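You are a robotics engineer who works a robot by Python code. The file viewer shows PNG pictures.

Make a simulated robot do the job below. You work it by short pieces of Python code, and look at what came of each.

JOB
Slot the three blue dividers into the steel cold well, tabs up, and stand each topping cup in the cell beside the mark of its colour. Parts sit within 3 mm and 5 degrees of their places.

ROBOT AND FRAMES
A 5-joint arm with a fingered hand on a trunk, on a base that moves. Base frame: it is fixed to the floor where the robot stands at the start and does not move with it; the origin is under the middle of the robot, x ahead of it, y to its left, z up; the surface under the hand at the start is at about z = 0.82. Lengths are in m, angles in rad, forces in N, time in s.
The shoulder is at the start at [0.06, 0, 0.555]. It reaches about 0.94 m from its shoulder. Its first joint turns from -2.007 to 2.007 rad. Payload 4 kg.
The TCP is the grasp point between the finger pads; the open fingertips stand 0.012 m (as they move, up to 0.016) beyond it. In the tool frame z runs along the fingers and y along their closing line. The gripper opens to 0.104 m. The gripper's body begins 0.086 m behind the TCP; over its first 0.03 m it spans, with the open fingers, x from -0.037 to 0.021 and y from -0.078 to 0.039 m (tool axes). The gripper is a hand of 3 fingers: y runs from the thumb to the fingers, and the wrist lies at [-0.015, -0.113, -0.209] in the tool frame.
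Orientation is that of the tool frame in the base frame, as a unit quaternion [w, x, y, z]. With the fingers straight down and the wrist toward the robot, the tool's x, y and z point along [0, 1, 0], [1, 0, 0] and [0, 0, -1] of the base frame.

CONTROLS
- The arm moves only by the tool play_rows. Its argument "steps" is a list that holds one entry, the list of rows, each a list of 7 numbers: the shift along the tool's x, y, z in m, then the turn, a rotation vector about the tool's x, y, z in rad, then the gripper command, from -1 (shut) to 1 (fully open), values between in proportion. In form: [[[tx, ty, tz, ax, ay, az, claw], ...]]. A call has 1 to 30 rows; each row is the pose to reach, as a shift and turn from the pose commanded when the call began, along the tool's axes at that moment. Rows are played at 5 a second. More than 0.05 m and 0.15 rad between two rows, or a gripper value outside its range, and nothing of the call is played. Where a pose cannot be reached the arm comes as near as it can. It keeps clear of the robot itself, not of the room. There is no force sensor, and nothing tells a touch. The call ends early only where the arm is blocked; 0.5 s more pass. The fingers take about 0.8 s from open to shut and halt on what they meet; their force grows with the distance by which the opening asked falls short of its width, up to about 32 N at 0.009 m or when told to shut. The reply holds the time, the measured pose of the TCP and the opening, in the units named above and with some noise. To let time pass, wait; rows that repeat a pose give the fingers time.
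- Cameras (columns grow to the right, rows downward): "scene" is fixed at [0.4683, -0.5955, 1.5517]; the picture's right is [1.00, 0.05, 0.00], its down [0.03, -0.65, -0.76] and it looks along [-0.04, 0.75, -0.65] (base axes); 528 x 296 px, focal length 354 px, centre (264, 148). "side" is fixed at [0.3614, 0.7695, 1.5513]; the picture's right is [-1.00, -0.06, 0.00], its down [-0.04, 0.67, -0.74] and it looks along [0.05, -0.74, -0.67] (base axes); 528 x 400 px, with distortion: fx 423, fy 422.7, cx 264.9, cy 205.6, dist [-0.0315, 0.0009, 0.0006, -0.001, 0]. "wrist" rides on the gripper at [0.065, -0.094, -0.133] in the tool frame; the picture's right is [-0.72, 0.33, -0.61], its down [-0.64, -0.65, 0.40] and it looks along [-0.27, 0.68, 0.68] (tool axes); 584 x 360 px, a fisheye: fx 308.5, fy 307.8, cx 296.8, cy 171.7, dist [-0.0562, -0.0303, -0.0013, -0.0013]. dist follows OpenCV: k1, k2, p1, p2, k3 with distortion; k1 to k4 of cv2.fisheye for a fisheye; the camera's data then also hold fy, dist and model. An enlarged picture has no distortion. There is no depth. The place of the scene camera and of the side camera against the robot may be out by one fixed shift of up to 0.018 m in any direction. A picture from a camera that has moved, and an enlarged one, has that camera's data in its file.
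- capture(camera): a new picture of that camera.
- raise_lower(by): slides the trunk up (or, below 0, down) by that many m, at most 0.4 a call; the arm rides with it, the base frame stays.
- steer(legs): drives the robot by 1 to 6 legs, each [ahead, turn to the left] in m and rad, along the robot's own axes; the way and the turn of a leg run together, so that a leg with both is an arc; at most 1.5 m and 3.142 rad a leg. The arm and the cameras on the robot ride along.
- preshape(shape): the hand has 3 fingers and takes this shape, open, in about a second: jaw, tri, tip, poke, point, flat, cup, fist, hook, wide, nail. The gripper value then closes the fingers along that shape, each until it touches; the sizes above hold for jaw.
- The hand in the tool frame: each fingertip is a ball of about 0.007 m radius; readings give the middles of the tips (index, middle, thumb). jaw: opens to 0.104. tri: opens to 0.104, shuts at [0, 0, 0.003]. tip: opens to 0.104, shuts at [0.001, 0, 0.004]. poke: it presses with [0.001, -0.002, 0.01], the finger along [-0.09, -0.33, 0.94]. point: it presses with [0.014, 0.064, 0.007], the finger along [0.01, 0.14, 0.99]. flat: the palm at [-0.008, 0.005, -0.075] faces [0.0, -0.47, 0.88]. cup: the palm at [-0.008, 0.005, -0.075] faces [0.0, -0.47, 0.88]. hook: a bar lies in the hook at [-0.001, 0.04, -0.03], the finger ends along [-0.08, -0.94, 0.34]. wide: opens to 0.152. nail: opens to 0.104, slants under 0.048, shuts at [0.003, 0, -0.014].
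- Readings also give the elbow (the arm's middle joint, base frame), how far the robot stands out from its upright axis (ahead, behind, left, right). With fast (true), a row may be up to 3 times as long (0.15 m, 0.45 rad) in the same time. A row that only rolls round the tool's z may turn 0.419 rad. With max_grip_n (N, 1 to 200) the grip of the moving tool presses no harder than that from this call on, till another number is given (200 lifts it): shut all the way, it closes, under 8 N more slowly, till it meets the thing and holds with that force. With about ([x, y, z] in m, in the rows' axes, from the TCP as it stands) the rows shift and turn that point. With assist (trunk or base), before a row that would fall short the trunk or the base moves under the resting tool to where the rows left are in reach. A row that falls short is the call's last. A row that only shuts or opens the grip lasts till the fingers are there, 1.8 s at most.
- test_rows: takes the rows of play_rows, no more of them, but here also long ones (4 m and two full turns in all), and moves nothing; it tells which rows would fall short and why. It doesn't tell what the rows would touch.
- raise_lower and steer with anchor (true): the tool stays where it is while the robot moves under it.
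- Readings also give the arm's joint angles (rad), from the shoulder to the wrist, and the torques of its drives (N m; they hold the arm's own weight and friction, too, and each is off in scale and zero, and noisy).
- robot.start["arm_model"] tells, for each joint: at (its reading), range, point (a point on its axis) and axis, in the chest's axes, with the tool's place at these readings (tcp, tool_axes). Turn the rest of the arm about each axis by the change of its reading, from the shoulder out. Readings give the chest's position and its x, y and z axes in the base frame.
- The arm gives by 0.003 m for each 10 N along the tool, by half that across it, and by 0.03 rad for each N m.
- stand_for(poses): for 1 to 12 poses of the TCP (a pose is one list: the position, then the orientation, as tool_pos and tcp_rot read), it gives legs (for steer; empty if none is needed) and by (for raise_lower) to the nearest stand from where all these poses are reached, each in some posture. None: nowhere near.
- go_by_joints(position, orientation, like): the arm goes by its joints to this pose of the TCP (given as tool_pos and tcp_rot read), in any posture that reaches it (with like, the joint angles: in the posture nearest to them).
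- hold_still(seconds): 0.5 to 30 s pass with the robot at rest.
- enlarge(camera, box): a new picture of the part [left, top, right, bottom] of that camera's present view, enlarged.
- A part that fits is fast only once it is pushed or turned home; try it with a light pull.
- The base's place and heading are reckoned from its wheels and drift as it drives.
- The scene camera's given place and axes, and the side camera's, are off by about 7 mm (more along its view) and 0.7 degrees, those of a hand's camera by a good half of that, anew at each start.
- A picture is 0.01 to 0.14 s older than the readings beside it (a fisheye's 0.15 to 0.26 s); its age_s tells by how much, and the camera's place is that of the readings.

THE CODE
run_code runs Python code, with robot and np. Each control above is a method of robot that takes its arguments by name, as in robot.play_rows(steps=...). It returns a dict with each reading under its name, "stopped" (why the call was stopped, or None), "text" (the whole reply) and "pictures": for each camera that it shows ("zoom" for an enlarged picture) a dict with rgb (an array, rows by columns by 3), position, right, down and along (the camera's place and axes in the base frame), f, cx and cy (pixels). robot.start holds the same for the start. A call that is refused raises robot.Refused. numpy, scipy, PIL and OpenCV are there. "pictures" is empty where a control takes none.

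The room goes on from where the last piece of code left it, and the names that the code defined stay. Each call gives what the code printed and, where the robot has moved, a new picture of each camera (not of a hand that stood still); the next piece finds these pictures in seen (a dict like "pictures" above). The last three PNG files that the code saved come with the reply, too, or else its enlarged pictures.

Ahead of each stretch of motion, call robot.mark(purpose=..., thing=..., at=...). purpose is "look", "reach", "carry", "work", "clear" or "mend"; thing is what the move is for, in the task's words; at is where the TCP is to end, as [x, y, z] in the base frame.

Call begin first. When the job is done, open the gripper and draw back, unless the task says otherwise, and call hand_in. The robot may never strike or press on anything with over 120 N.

Request:
begin()

```text
The code runs in /workdir/runs/start0.
t: 0.0
tool_pos: [0.144, 0.2628, 0.9529]
tcp_rot: [-0.001, 0.183, 0.983, 0.0]
finger_gap: 0.1037
shape: jaw
fingertips: [[0.0059, 0.0573, 0.0035], [-0.0117, 0.059, 0.0043], [0.0002, -0.0598, 0.0016]]
joint angles: [-1.208, -0.311, 0.0, 1.112, 0.0, 1.693, 0.007]
joint torques: [0.17, -1.82, -0.61, -5.58, 0.03, -0.72, -0.01]
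elbow: [0.0355, -0.0637, 0.8871]
trunk travel left (down, up): [-0.068, 0.922]
robot x, y, heading: [0.0013, 0.0018, 0.001]
stands out: [0.286, 0.286, 0.332, 0.326]
chest position: [0.0005, 0.0008, 0.5549]
chest axes: [[1.0, 0.0, 0.0], [0.0, 1.0, -0.0001], [0.0, 0.0001, 1.0]]
at 0 s; pictures: scene, wrist, side
```

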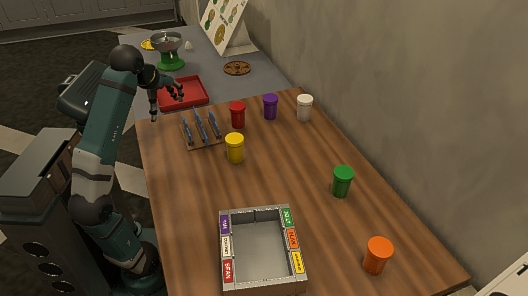

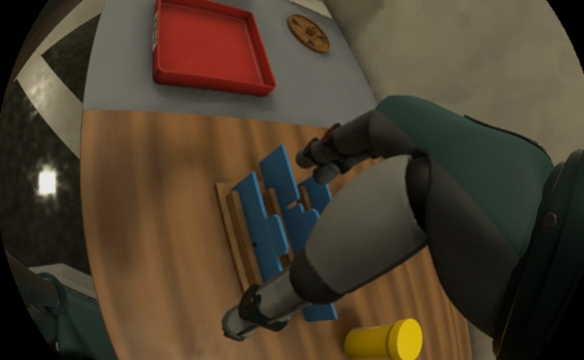

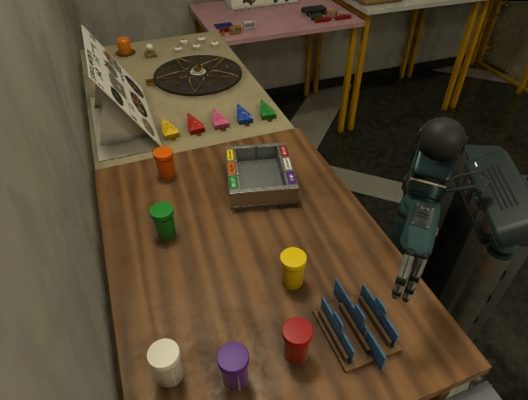

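```python
import json
from PIL import Image
print({k:v for k,v in robot.start.items() if k not in('pictures','text')})
for k,p in robot.start['pictures'].items():
    print(k,{a:b for a,b in p.items() if a!='rgb'})
r=robot.enlarge(camera='scene',box=[200,190,330,296])
print(r.keys()); 
for k,p in r['pictures'].items(): print(k,{a:b for a,b in p.items() if a!='rgb'},p['rgb'].shape)
z1=r['pictures']['zoom']
r=robot.enlarge(camera='side',box=[210,130,315,220]); z2=r['pictures']['zoom']
r=robot.enlarge(camera='side',box=[300,270,420,385]); z3=r['pictures']['zoom']
```

```text
{'stopped': None, 't': 0.0, 'tool_pos': [0.144, 0.2628, 0.9529], 'tcp_rot': [-0.001, 0.183, 0.983, 0.0], 'finger_gap': 0.1037, 'shape': 'jaw', 'fingertips': [[0.0059, 0.0573, 0.0035], [-0.0117, 0.059, 0.0043], [0.0002, -0.0598, 0.0016]], 'joint angles': [-1.208, -0.311, 0.0, 1.112, 0.0, 1.693, 0.007], 'joint torques': [0.17, -1.82, -0.61, -5.58, 0.03, -0.72, -0.01], 'elbow': [0.0355, -0.0637, 0.8871], 'trunk travel left (down, up)': [-0.068, 0.922], 'robot x, y, heading': [0.0013, 0.0018, 0.001], 'stands out': [0.286, 0.286, 0.332, 0.326], 'chest position': [0.0005, 0.0008, 0.5549], 'chest axes': [[1.0, 0.0, 0.0], [0.0, 1.0, -0.0001], [0.0, 0.0001, 1.0]], 'arm_model': {'at': [-1.20794, -0.30997, 0.0, 1.11247, 0.0, 1.69332, 0.00663], 'range': [[-1.95477, 1.95477], [-0.31416, 2.70526], [0.0, 0.0], [0.03491, 2.56563], [0.0, 0.0], [-2.00713, 2.00713], [-3.00197, 3.00197]], 'point': [[0.06, 0.0, -0.0999], [0.06, -0.0001, 0.0001], [0.049, -0.0291, 0.097], [0.0359, -0.0636, 0.3347], [0.0557, -0.0116, 0.4404], [0.1172, 0.1505, 0.608], [0.1321, 0.1899, 0.5521]], 'axis': [[0.0, 0.0001, -1.0], [-0.9349, 0.3549, 0.0], [0.0, 0.0, 0.0], [-0.9349, 0.3549, 0.0], [0.0, 0.0, 0.0], [-0.9349, 0.3549, 0.0], [0.2136, 0.5627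, -0.7986]], 'slides': [False, False, False, False, False, False, False], 'tcp': [0.1431, 0.2621, 0.3988], 'tool_axes': [[-0.933, 0.3599, 0.0041], [0.3599, 0.933, 0.0001], [-0.0038, 0.0016, -1.0]]}}
scene {'position': array([ 0.4683, -0.5955,  1.5517]), 'right': array([0.9987, 0.0511, 0.    ]), 'down': array([ 0.0335, -0.654 , -0.7558]), 'along': array([-0.0386,  0.7548, -0.6548]), 'f': 354.3, 'cx': 264.0, 'cy': 148.0, 'age_s': 0.04}
wrist {'position': array([0.048 , 0.198 , 1.0875]), 'right': array([0.7909, 0.0456, 0.6102]), 'down': array([ 0.3611, -0.8399, -0.4051]), 'along': array([ 0.4941,  0.5407, -0.6808]), 'f': 308.5, 'cx': 296.8, 'cy': 171.7, 'fy': 307.8, 'dist': array([-0.0562, -0.0303, -0.0013, -0.0013]), 'model': 'fisheye', 'age_s': 0.192}
side {'position': array([0.3614, 0.7695, 1.5513]), 'right': array([-0.9981, -0.0621,  0.    ]), 'down': array([-0.0416,  0.6679, -0.7431]), 'along': array([ 0.0462, -0.7417, -0.6691]), 'f': 423.0, 'cx': 264.9, 'cy': 205.6, 'fy': 422.7, 'dist': array([-0.0315,  0.0009,  0.0006, -0.001 ,  0.    ]), 'model': 'radial', 'age_s': 0.036}
dict_keys(['stopped', 'text', '2.79 times; it has an f, cx and cy of its own', 'pictures'])
zoom {'position': array([ 0.4683, -0.5955,  1.5517]), 'right': array([0.9987, 0.0511, 0.    ]), 'down': array([ 0.0335, -0.654 , -0.7558]), 'along': array([-0.0386,  0.7548, -0.6548]), 'f': 989.3, 'cx': 261.2, 'cy': -117.3, 'age_s': 0.04} (296, 528, 3)
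at 0 s; pictures: 002_zoom.png, 003_zoom.png, 004_zoom.png
```

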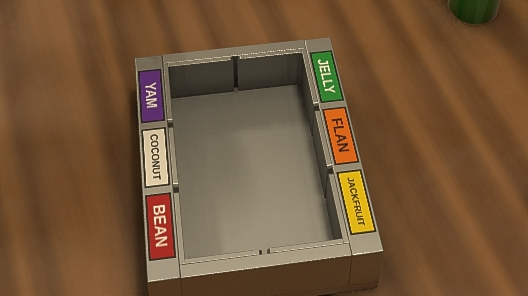

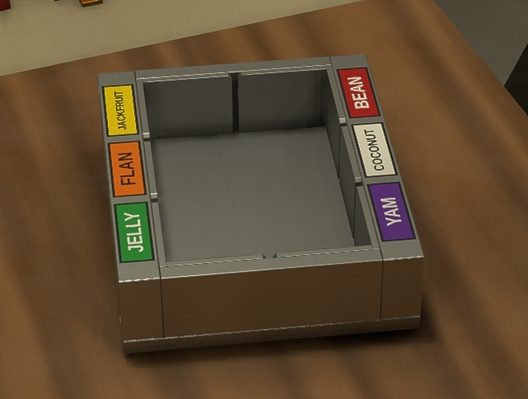

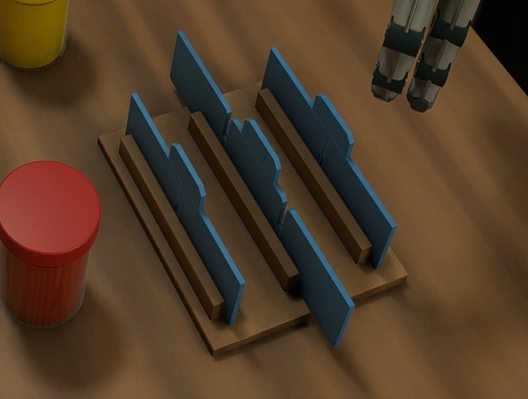

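```python
import cv2, pickle
Z={}
def zoom(name,cam,box):
    r=robot.enlarge(camera=cam,box=box); p=r['pictures']['zoom']; Z[name]=p; return p
def save(p,name,s=2):
    im=p['rgb'] if isinstance(p,dict) else p
    im=cv2.resize(np.asarray(im),None,fx=s,fy=s,interpolation=cv2.INTER_CUBIC)
    Image.fromarray(im).save(name)
Z['well_sc']=z1; Z['well_si']=z2; Z['rack_si']=z3
save(zoom('rack_sc','scene',[160,102,248,152]),'a.png')
save(zoom('rack_si2','side',[308,276,406,376]),'b.png')
save(zoom('rack_w','wrist',[200,130,360,330]),'c.png')
print(robot.start['text'])
```

```text
t: 0.0
tool_pos: [0.144, 0.2628, 0.9529]
tcp_rot: [-0.001, 0.183, 0.983, 0.0]
finger_gap: 0.1037
shape: jaw
fingertips: [[0.0059, 0.0573, 0.0035], [-0.0117, 0.059, 0.0043], [0.0002, -0.0598, 0.0016]]
joint angles: [-1.208, -0.311, 0.0, 1.112, 0.0, 1.693, 0.007]
joint torques: [0.17, -1.82, -0.61, -5.58, 0.03, -0.72, -0.01]
elbow: [0.0355, -0.0637, 0.8871]
trunk travel left (down, up): [-0.068, 0.922]
robot x, y, heading: [0.0013, 0.0018, 0.001]
stands out: [0.286, 0.286, 0.332, 0.326]
chest position: [0.0005, 0.0008, 0.5549]
chest axes: [[1.0, 0.0, 0.0], [0.0, 1.0, -0.0001], [0.0, 0.0001, 1.0]]
at 0 s; pictures: a.png, b.png, c.png
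```

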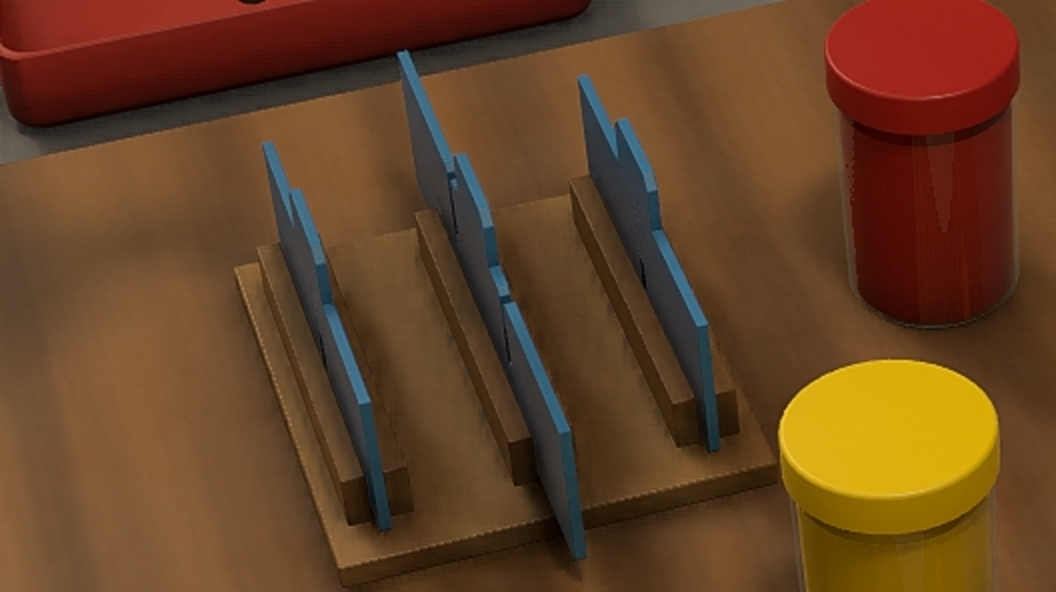

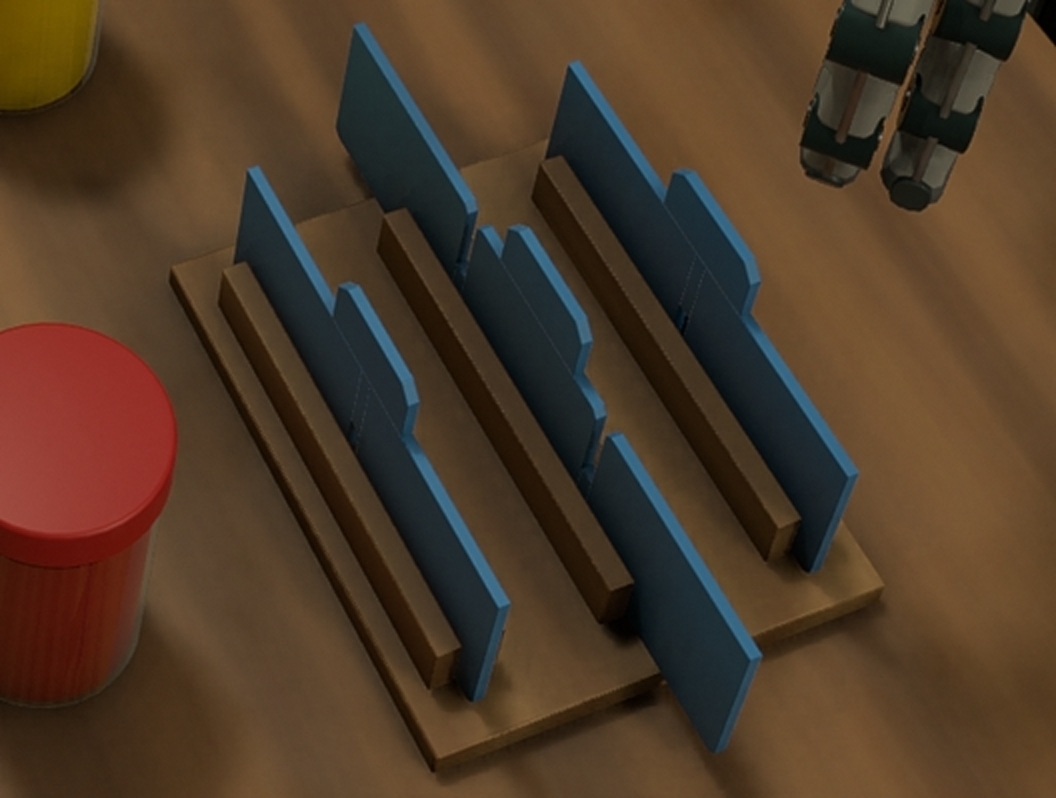

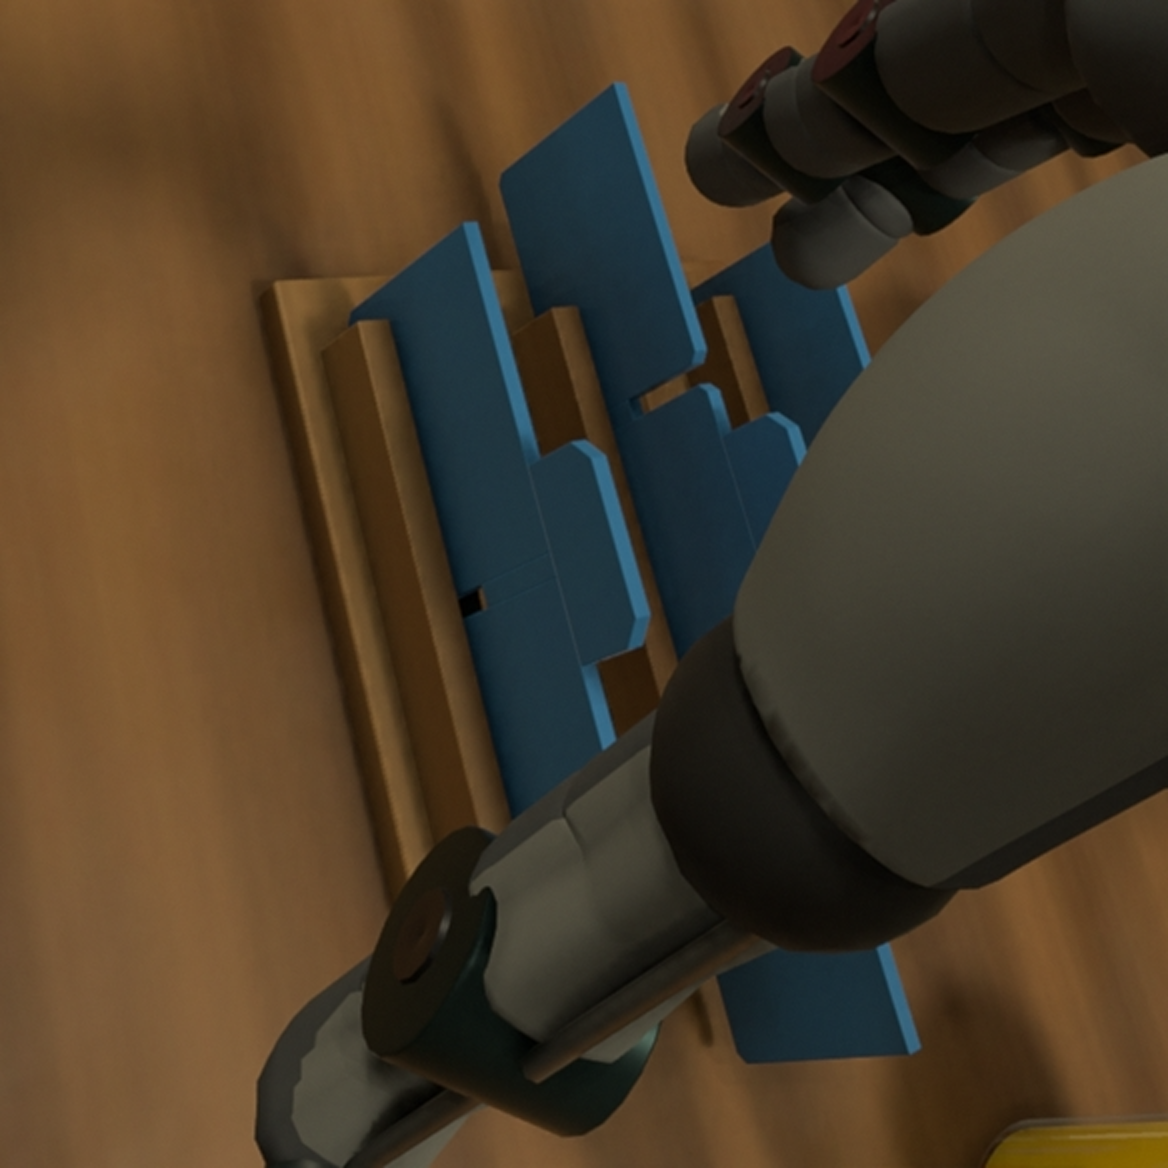

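```python
save(zoom('well_sc1','scene',[212,196,304,248]),'a.png')
save(zoom('well_sc2','scene',[218,244,310,296]),'b.png')
save(zoom('well_si1','side',[218,141,308,209]),'c.png')
```

```text
at 0 s; pictures: a.png, b.png, c.png
```

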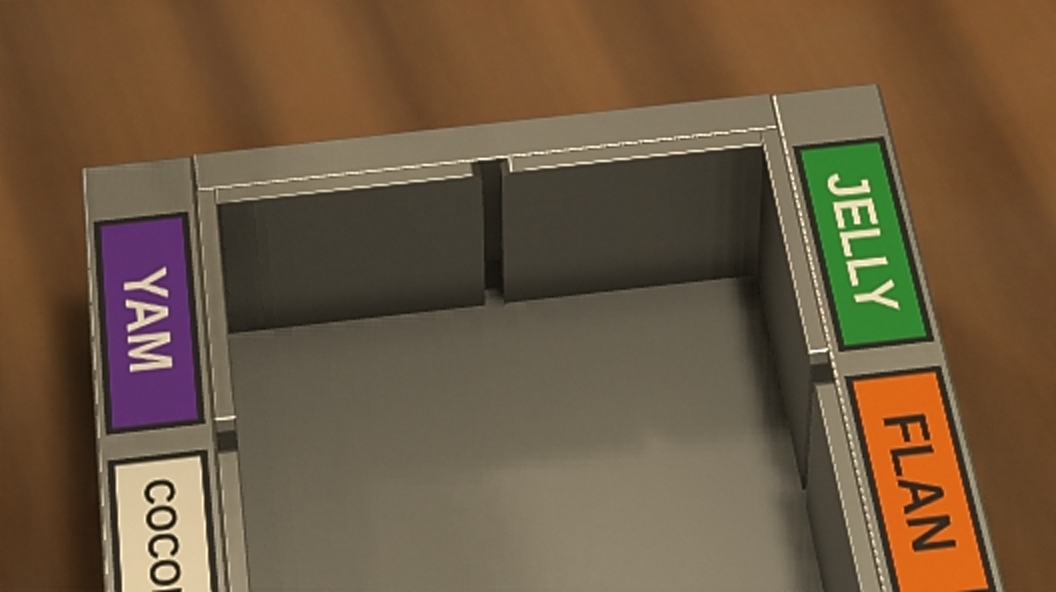

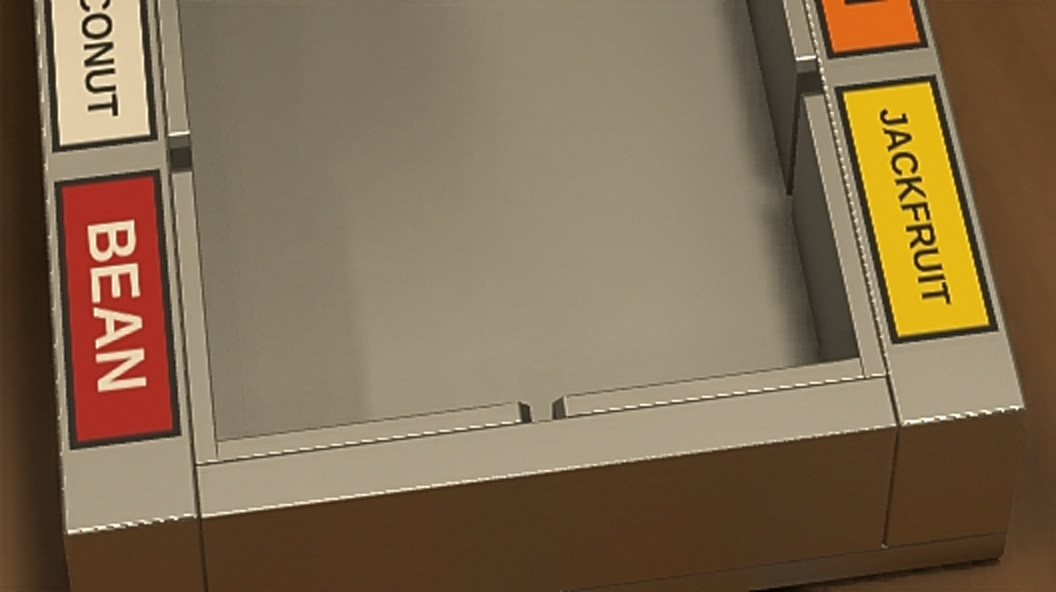

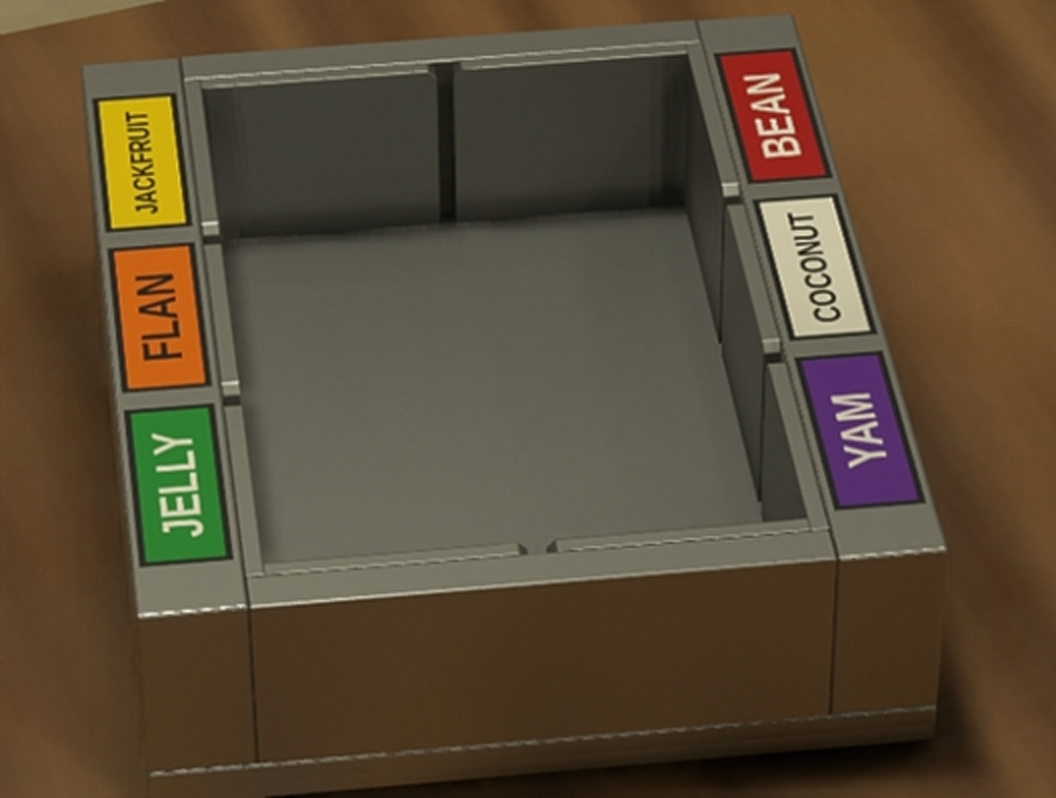

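```python
from scipy.spatial.transform import Rotation as Rot
from scipy.optimize import least_squares
np.set_printoptions(precision=4,suppress=True,linewidth=160)
def camR(p): return np.array([p['right'],p['down'],p['along']],float)  # rows
def ray(p,u,v,s=2):
    d=np.array([(u/s-p['cx'])/p['f'],(v/s-p['cy'])/p.get('fy',p['f']),1.0])
    d=camR(p).T@d
    return np.array(p['position'],float),d/np.linalg.norm(d)
def tri(rays):
    A=np.zeros((3,3));b=np.zeros(3)
    for o,d in rays:
        M=np.eye(3)-np.outer(d,d);A+=M;b+=M@o
    X=np.linalg.solve(A,b)
    return X,[np.linalg.norm(np.cross(X-o,d)) for o,d in rays]
def onz(r,z):
    o,d=r; return o+d*(z-o[2])/d[2]
C={
 'w_yam':[('well_sc1',84,169),('well_si1',945,549)],
 'w_jel':[('well_sc1',878,85),('well_si1',138,614)],
 'w_bean':[('well_sc2',67,531),('well_si1',792,14)],
 'w_jack':[('well_sc2',1024,408),('well_si1',83,66)],
 'l_yam_o':[('well_sc1',93,220),('well_si1',925,503)],
 'l_yam_i':[('well_sc1',205,425),('well_si1',797,357)],
 'l_jel_o':[('well_sc1',886,137),('well_si1',140,567)],
 'l_jel_i':[('well_sc1',838,351),('well_si1',214,403)],
 'l_bean_o':[('well_sc2',70,449),('well_si1',796,47)],
 'l_bean_i':[('well_sc2',161,170),('well_si1',749,184)],
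 'l_jack_o':[('well_sc2',999,331),('well_si1',93,96)],
 'l_jack_i':[('well_sc2',835,86),('well_si1',190,227)],
 'A_far':[('rack_sc',268,143),('rack_si2',854,475),('rack_w',470,223)],
 'A_near':[('rack_sc',365,403),('rack_si2',575,63)],
 'L_far':[('rack_sc',403,52),('rack_si2',757,657),('rack_w',619,84)],
 'L_near':[('rack_sc',565,432),('rack_si2',360,25),('rack_w',914,1050)],
 'B_far':[('rack_sc',584,76),('rack_si2',504,605)],
 'B_near':[('rack_sc',702,324),('rack_si2',253,168)],
 'r_c1':[('rack_sc',234,268),('rack_si2',884,588),('rack_w',274,282)],
}
for k,v in C.items():
    X,e=tri([ray(Z[n],u,w) for n,u,w in v[:2]])
    s=''
    if len(v)>2:
        X3,e3=tri([ray(Z[n],u,w) for n,u,w in v]); s=f'{X3} {np.array(e3)}'
    print(k,X,np.array(e),s)
```

```text
w_yam [ 0.3295 -0.0526  0.8744] [0.0018 0.0018] 
w_jel [ 0.4989 -0.021   0.8744] [0.0013 0.0013] 
w_bean [ 0.368  -0.2535  0.8761] [0.0022 0.0022] 
w_jack [ 0.537  -0.2218  0.8756] [0.0011 0.0011] 
l_yam_o [ 0.3338 -0.0668  0.8754] [0.0016 0.0016] 
l_yam_i [ 0.3632 -0.1168  0.8754] [0.0021 0.0021] 
l_jel_o [ 0.5004 -0.0358  0.8749] [0.0014 0.0014] 
l_jel_i [ 0.4907 -0.0925  0.8755] [0.0012 0.0012] 
l_bean_o [ 0.3666 -0.2386  0.8765] [0.0021 0.0021] 
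l_bean_i [ 0.376  -0.1821  0.8758] [0.0021 0.0021] 
l_jack_o [ 0.5328 -0.2077  0.8767] [0.0013 0.0013] 
l_jack_i [ 0.5036 -0.1576  0.8757] [0.0011 0.0011] 
A_far [0.1474 0.3489 0.8692] [0.0011 0.0011] [0.1504 0.3478 0.8719] [0.0021 0.0041 0.0049]
A_near [0.1982 0.2357 0.8694] [0.0014 0.0014] 
L_far [0.1761 0.395  0.8694] [0.001 0.001] [0.179  0.3937 0.8722] [0.0021 0.0041 0.0049]
L_near [0.2519 0.2267 0.8692] [0.0014 0.0014] [0.2541 0.2255 0.8728] [0.0021 0.0044 0.0047]
B_far [0.23   0.3859 0.8691] [0.0011 0.0011] 
B_near [0.2807 0.2729 0.8694] [0.0011 0.0011] 
r_c1 [0.1306 0.3503 0.8236] [0.0007 0.0007] [0.1336 0.3492 0.8259] [0.002  0.0037 0.0048]
at 0 s; pictures: none, as the robot has not moved
```

```python
save(zoom('cups_sc1','scene',[215,85,365,170]),'a.png')
save(zoom('cups_si1','side',[135,240,345,400]),'b.png')
save(zoom('all_sc','scene',[0,0,528,296]),'c.png',3)
```

```text
at 0 s; pictures: a.png, b.png, c.png
```

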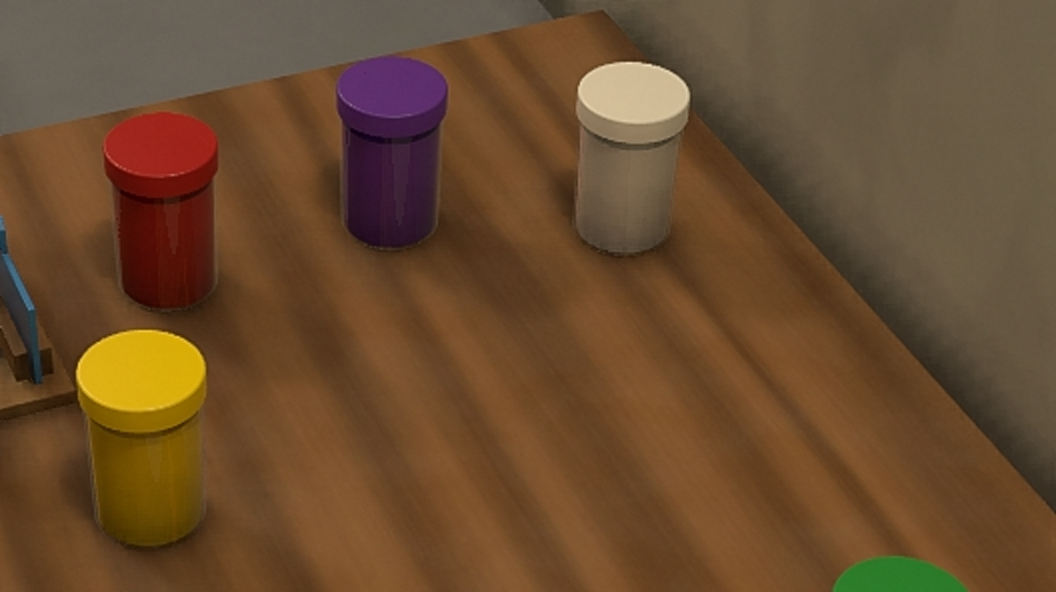

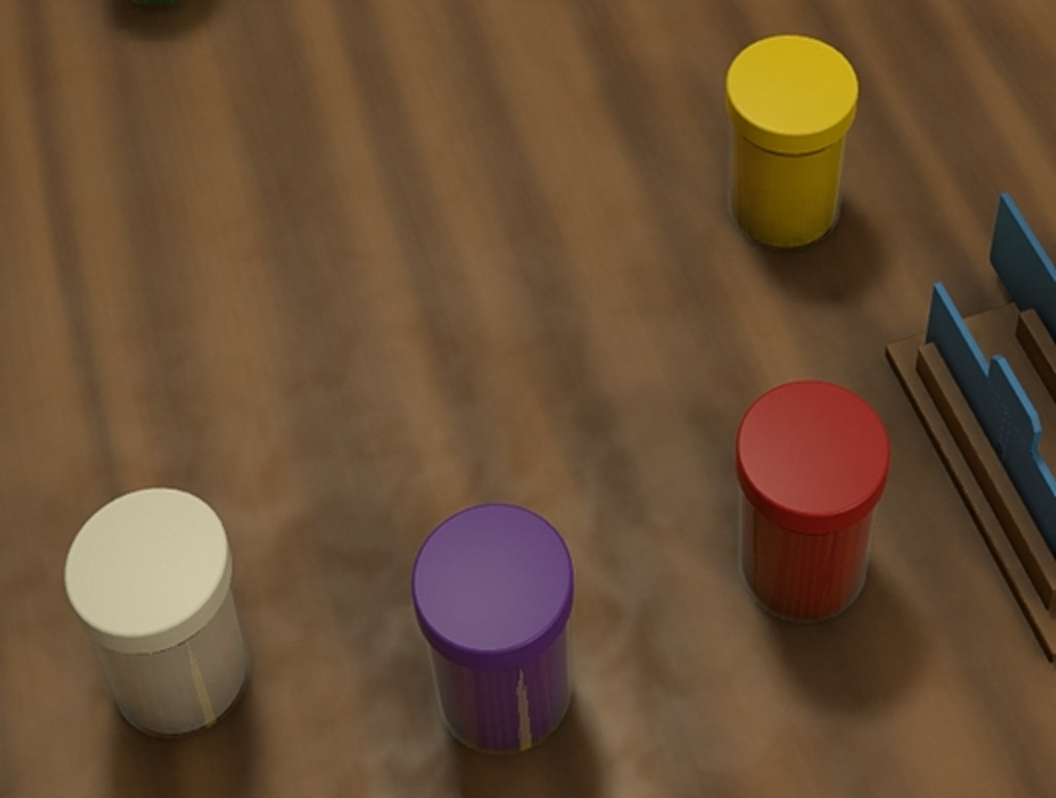

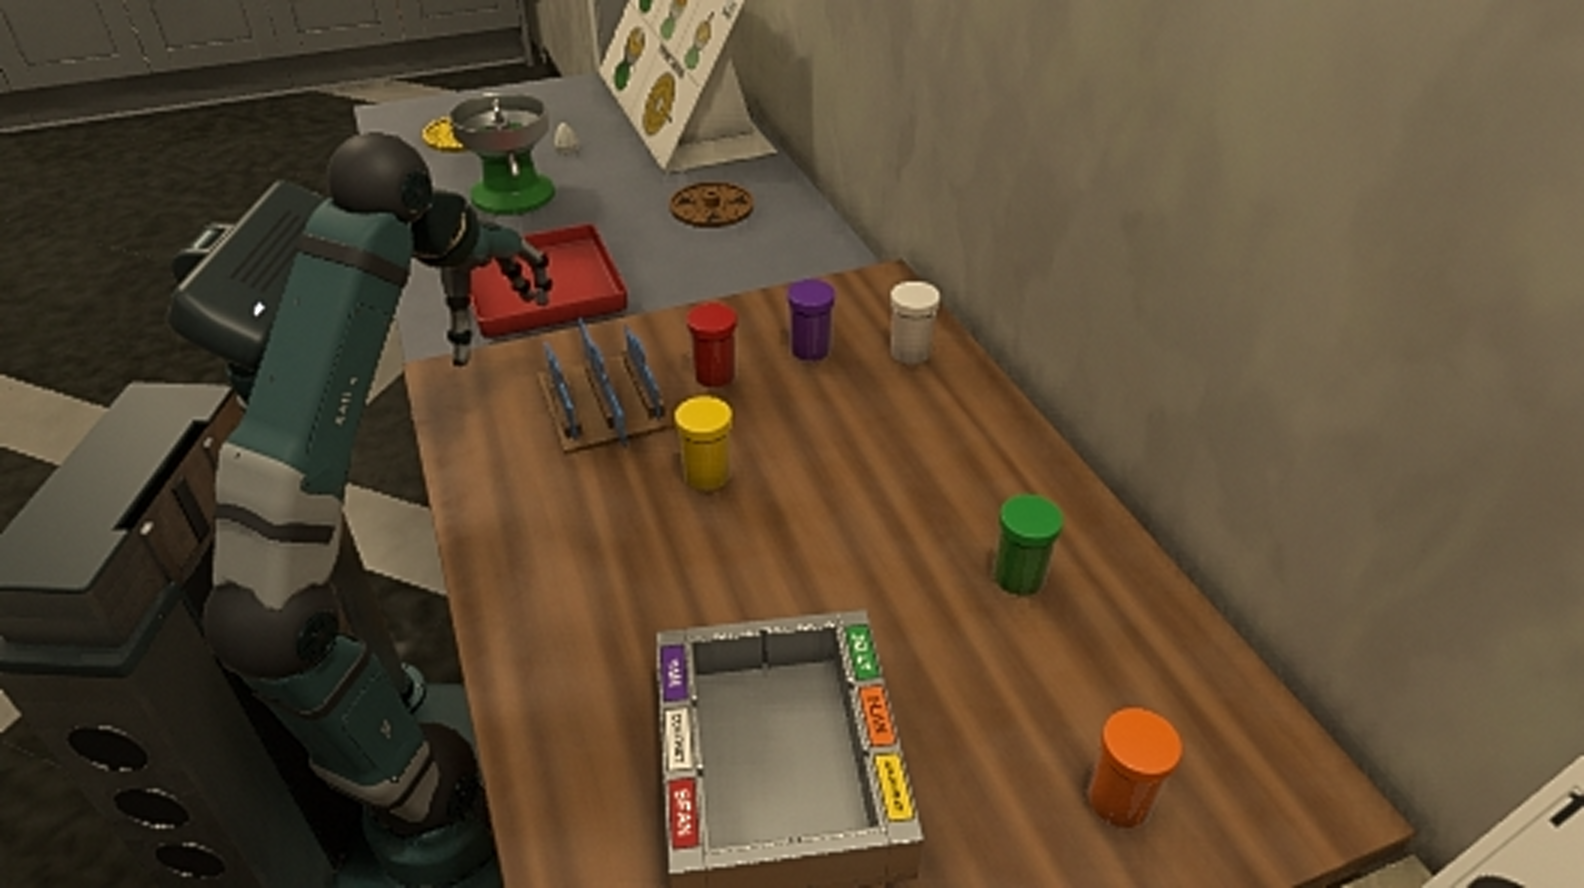

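```python
save(zoom('cups_sc2','scene',[270,160,480,280]),'a.png')
save(zoom('cups_si2','side',[100,140,240,246]),'b.png')
save(zoom('all_si','side',[0,0,528,400]),'c.png',3)
```

```text
at 0 s; pictures: a.png, b.png, c.png
```

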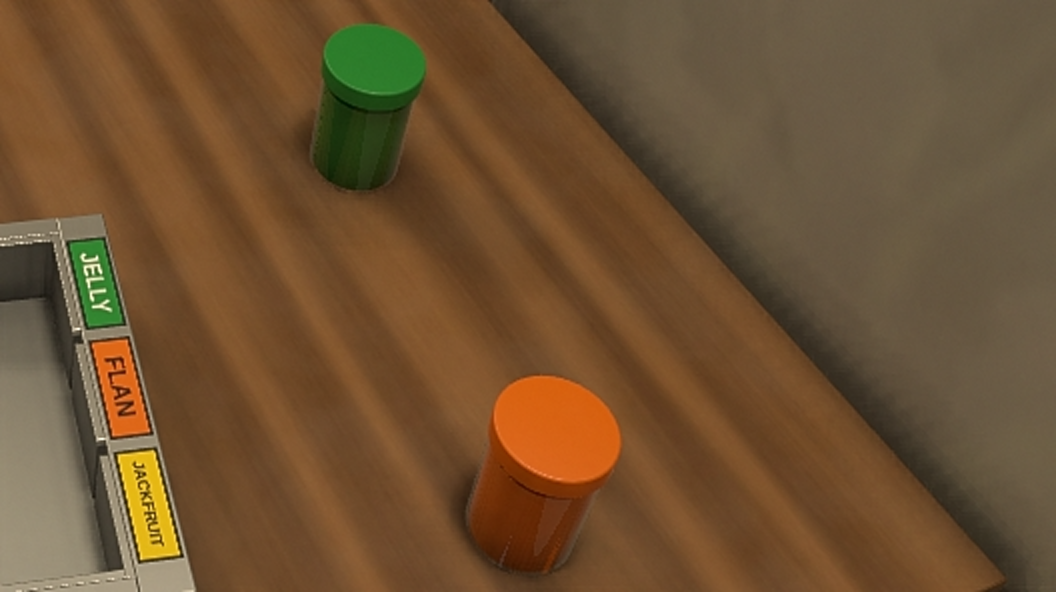

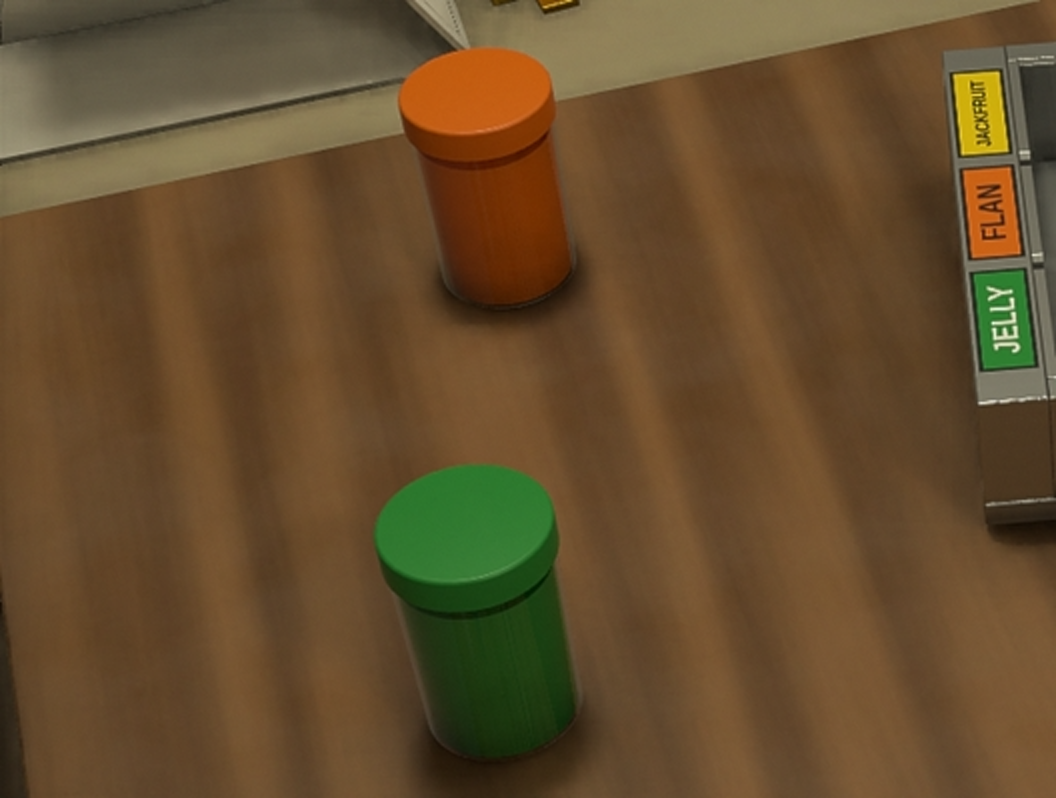

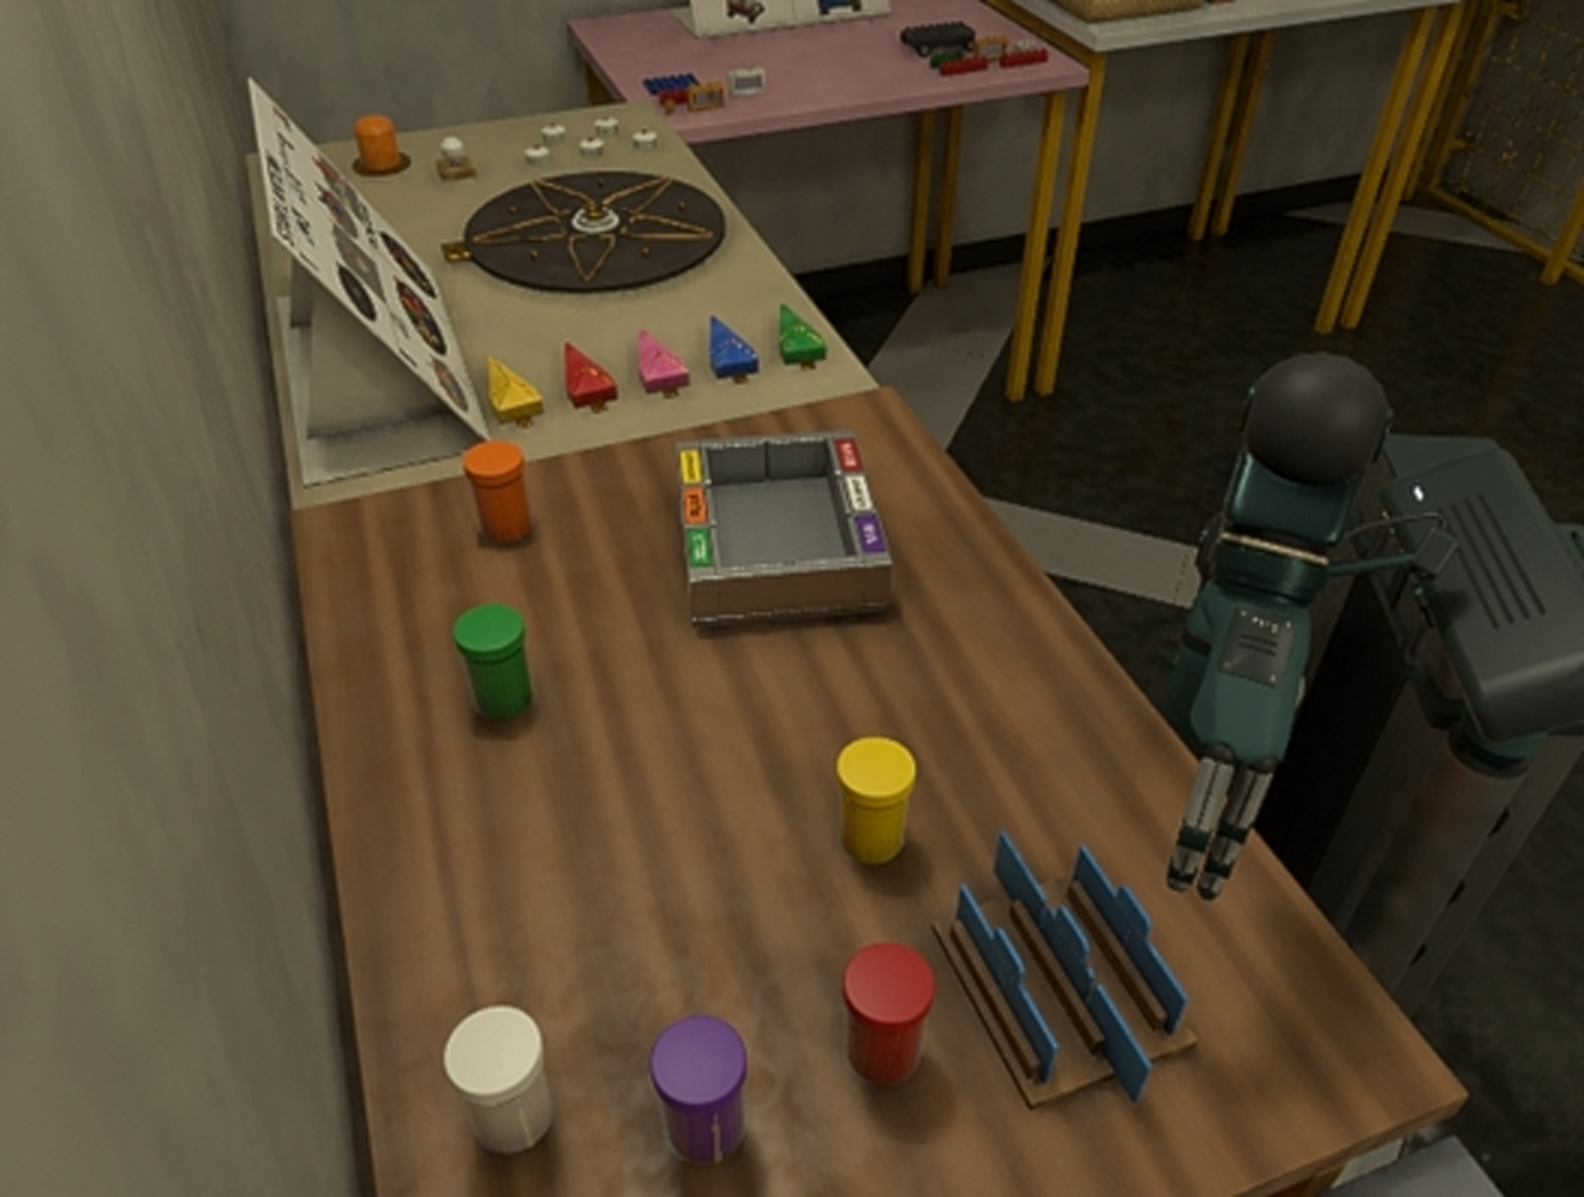

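```python
C2={
 'red':[('cups_sc1',161,146),('cups_si1',812,448)],
 'purple':[('cups_sc1',392,87),('cups_si1',493,578)],
 'white':[('cups_sc1',633,93),('cups_si1',148,563)],
 'yellow':[('cups_sc1',141,370),('cups_si1',792,86)],
 'green':[('cups_sc2',374,59),('cups_si2',465,524)],
 'orange':[('cups_sc2',556,429),('cups_si2',476,90)],
}
for k,v in C2.items():
    X,e=tri([ray(Z[n],u,w) for n,u,w in v[:2]]); print(k,X,np.array(e))
for n,u,v in [('all_sc',404,364),('all_sc',905,260),('all_sc',1415,832),('all_sc',503,885),('all_si',1467,1096),('all_si',888,388),('all_si',294,510)]:
    print(n,u,v,onz(ray(Z[n],u,v,3),0.82))
print('pink',onz(ray(Z['all_si'],1088,70,3),0.82),onz(ray(Z['all_si'],1017,398,3),0.0),onz(ray(Z['all_si'],1047,392,3),0.0))
# lid diameter
p=Z['cups_si1']; a=onz(ray(p,737,452),0.895); b=onz(ray(p,889,452),0.895); print(np.linalg.norm(a-b))
print(json.dumps(robot.start['arm_model']))
save(zoom('f_sc','scene',[130,75,218,125]),'a.png')
save(zoom('f_si','side',[360,245,448,311]),'b.png')
save(zoom('base_sc','scene',[0,130,200,296]),'c.png',3)
```

```text
red [0.3307 0.3653 0.8964] [0.0009 0.0009]
purple [0.4372 0.4211 0.8966] [0.0009 0.0009]
white [0.5541 0.4225 0.8959] [0.0008 0.0008]
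yellow [0.3402 0.1984 0.8973] [0.0012 0.0012]
green [0.6425 0.0732 0.8978] [0.0004 0.0004]
orange [ 0.6937 -0.152   0.8995] [0.0002 0.0002]
all_sc 404 364 [-0.0282  0.3656  0.82  ]
all_sc 905 260 [0.5546 0.6242 0.82  ]
all_sc 1415 832 [ 0.9078 -0.1662  0.82  ]
all_sc 503 885 [ 0.2445 -0.2407  0.82  ]
all_si 1467 1096 [-0.0304  0.3743  0.82  ]
all_si 888 388 [ 0.3299 -0.424   0.82  ]
all_si 294 510 [ 0.9059 -0.1648  0.82  ]
pink [-0.0088 -1.476   0.82  ] [-0.0045 -1.7372  0.    ] [-0.0764 -1.7677  0.    ]
0.05364751550706002
{"at": [-1.20794, -0.30997, 0.0, 1.11247, 0.0, 1.69332, 0.00663], "range": [[-1.95477, 1.95477], [-0.31416, 2.70526], [0.0, 0.0], [0.03491, 2.56563], [0.0, 0.0], [-2.00713, 2.00713], [-3.00197, 3.00197]], "point": [[0.06, 0.0, -0.0999], [0.06, -0.0001, 0.0001], [0.049, -0.0291, 0.097], [0.0359, -0.0636, 0.3347], [0.0557, -0.0116, 0.4404], [0.1172, 0.1505, 0.608], [0.1321, 0.1899, 0.5521]], "axis": [[0.0, 0.0001, -1.0], [-0.9349, 0.3549, 0.0], [0.0, 0.0, 0.0], [-0.9349, 0.3549, 0.0], [0.0, 0.0, 0.0], [-0.9349, 0.3549, 0.0], [0.2136, 0.5627, -0.7986]], "slides": [false, false, false, false, false, false, false], "tcp": [0.1431, 0.2621, 0.3988], "tool_axes": [[-0.933, 0.3599, 0.0041], [0.3599, 0.933, 0.0001], [-0.0038, 0.0016, -1.0]]}
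at 0 s; pictures: a.png, b.png, c.png
```

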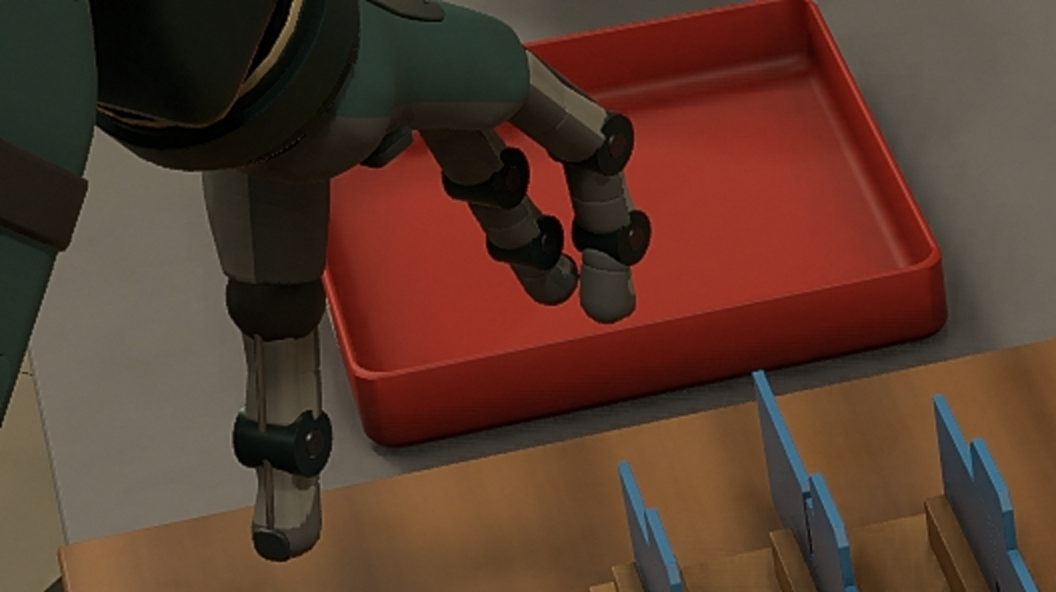

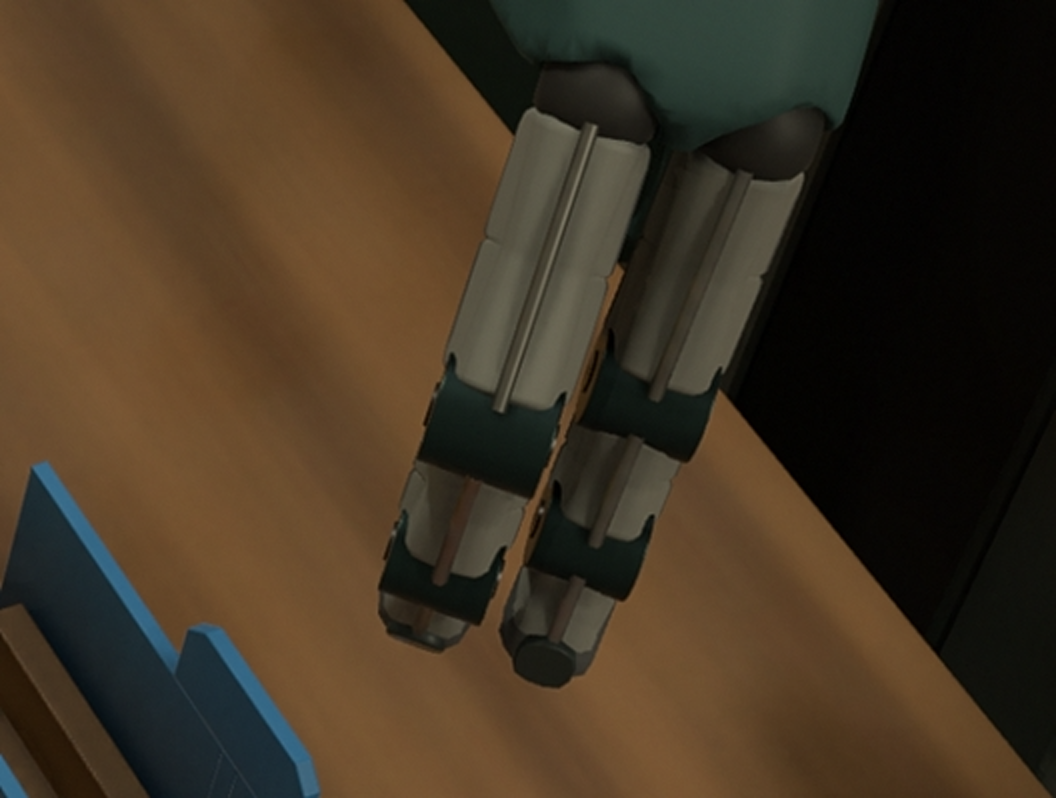

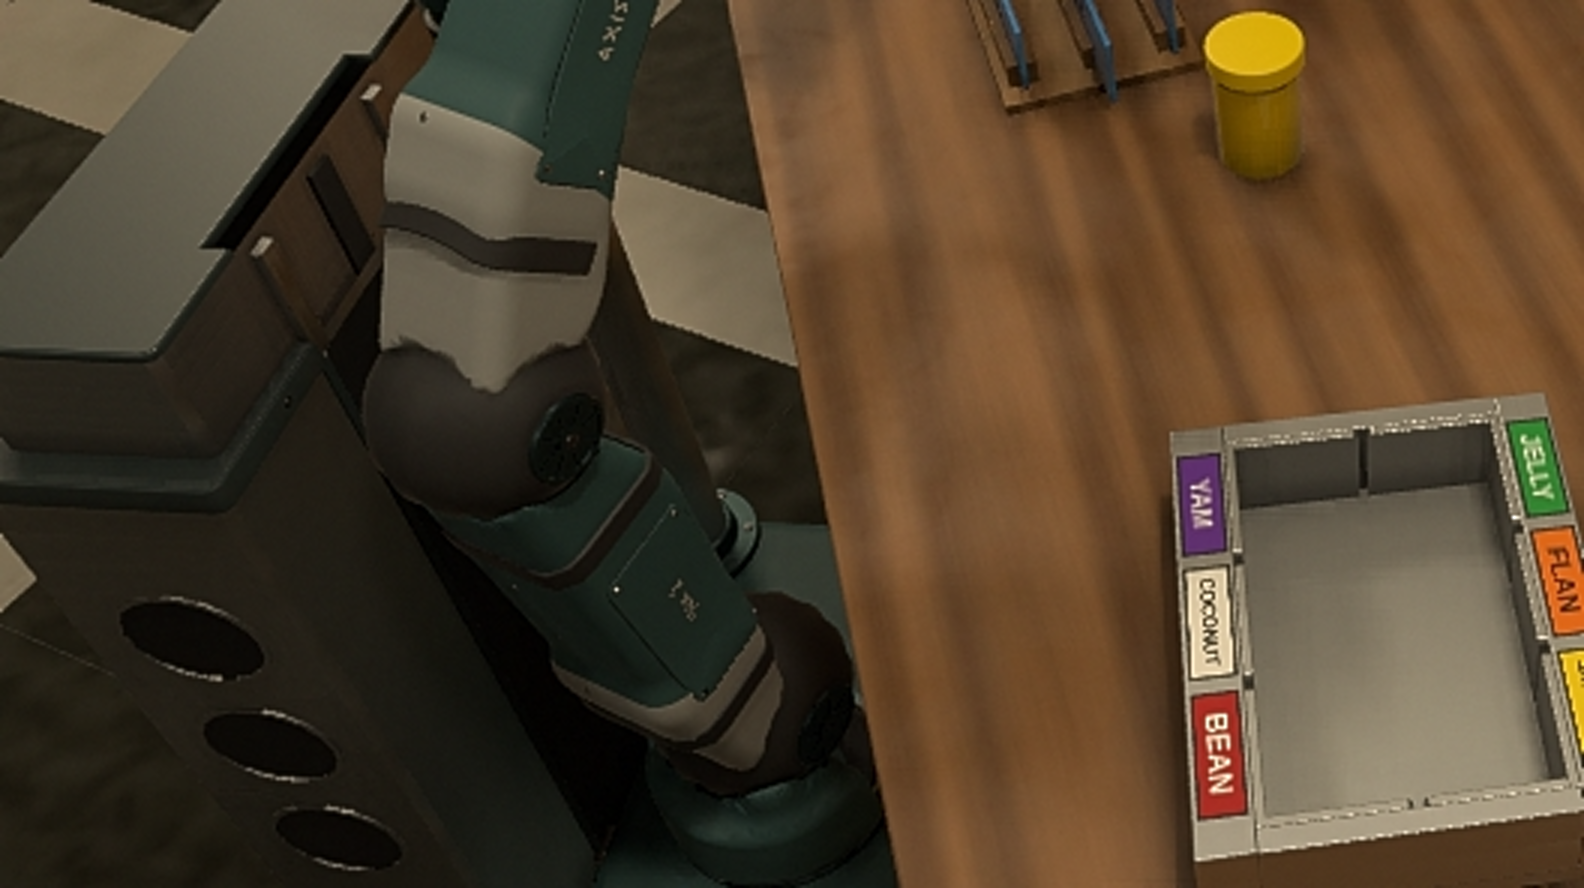

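```python
save(zoom('leg_si','side',[380,270,528,400]),'a.png')
save(zoom('base_w','wrist',[0,100,200,360]),'b.png',2)
save(zoom('top_si','side',[370,100,528,280]),'c.png',3)
```

```text
at 0 s; pictures: a.png, b.png, c.png
```

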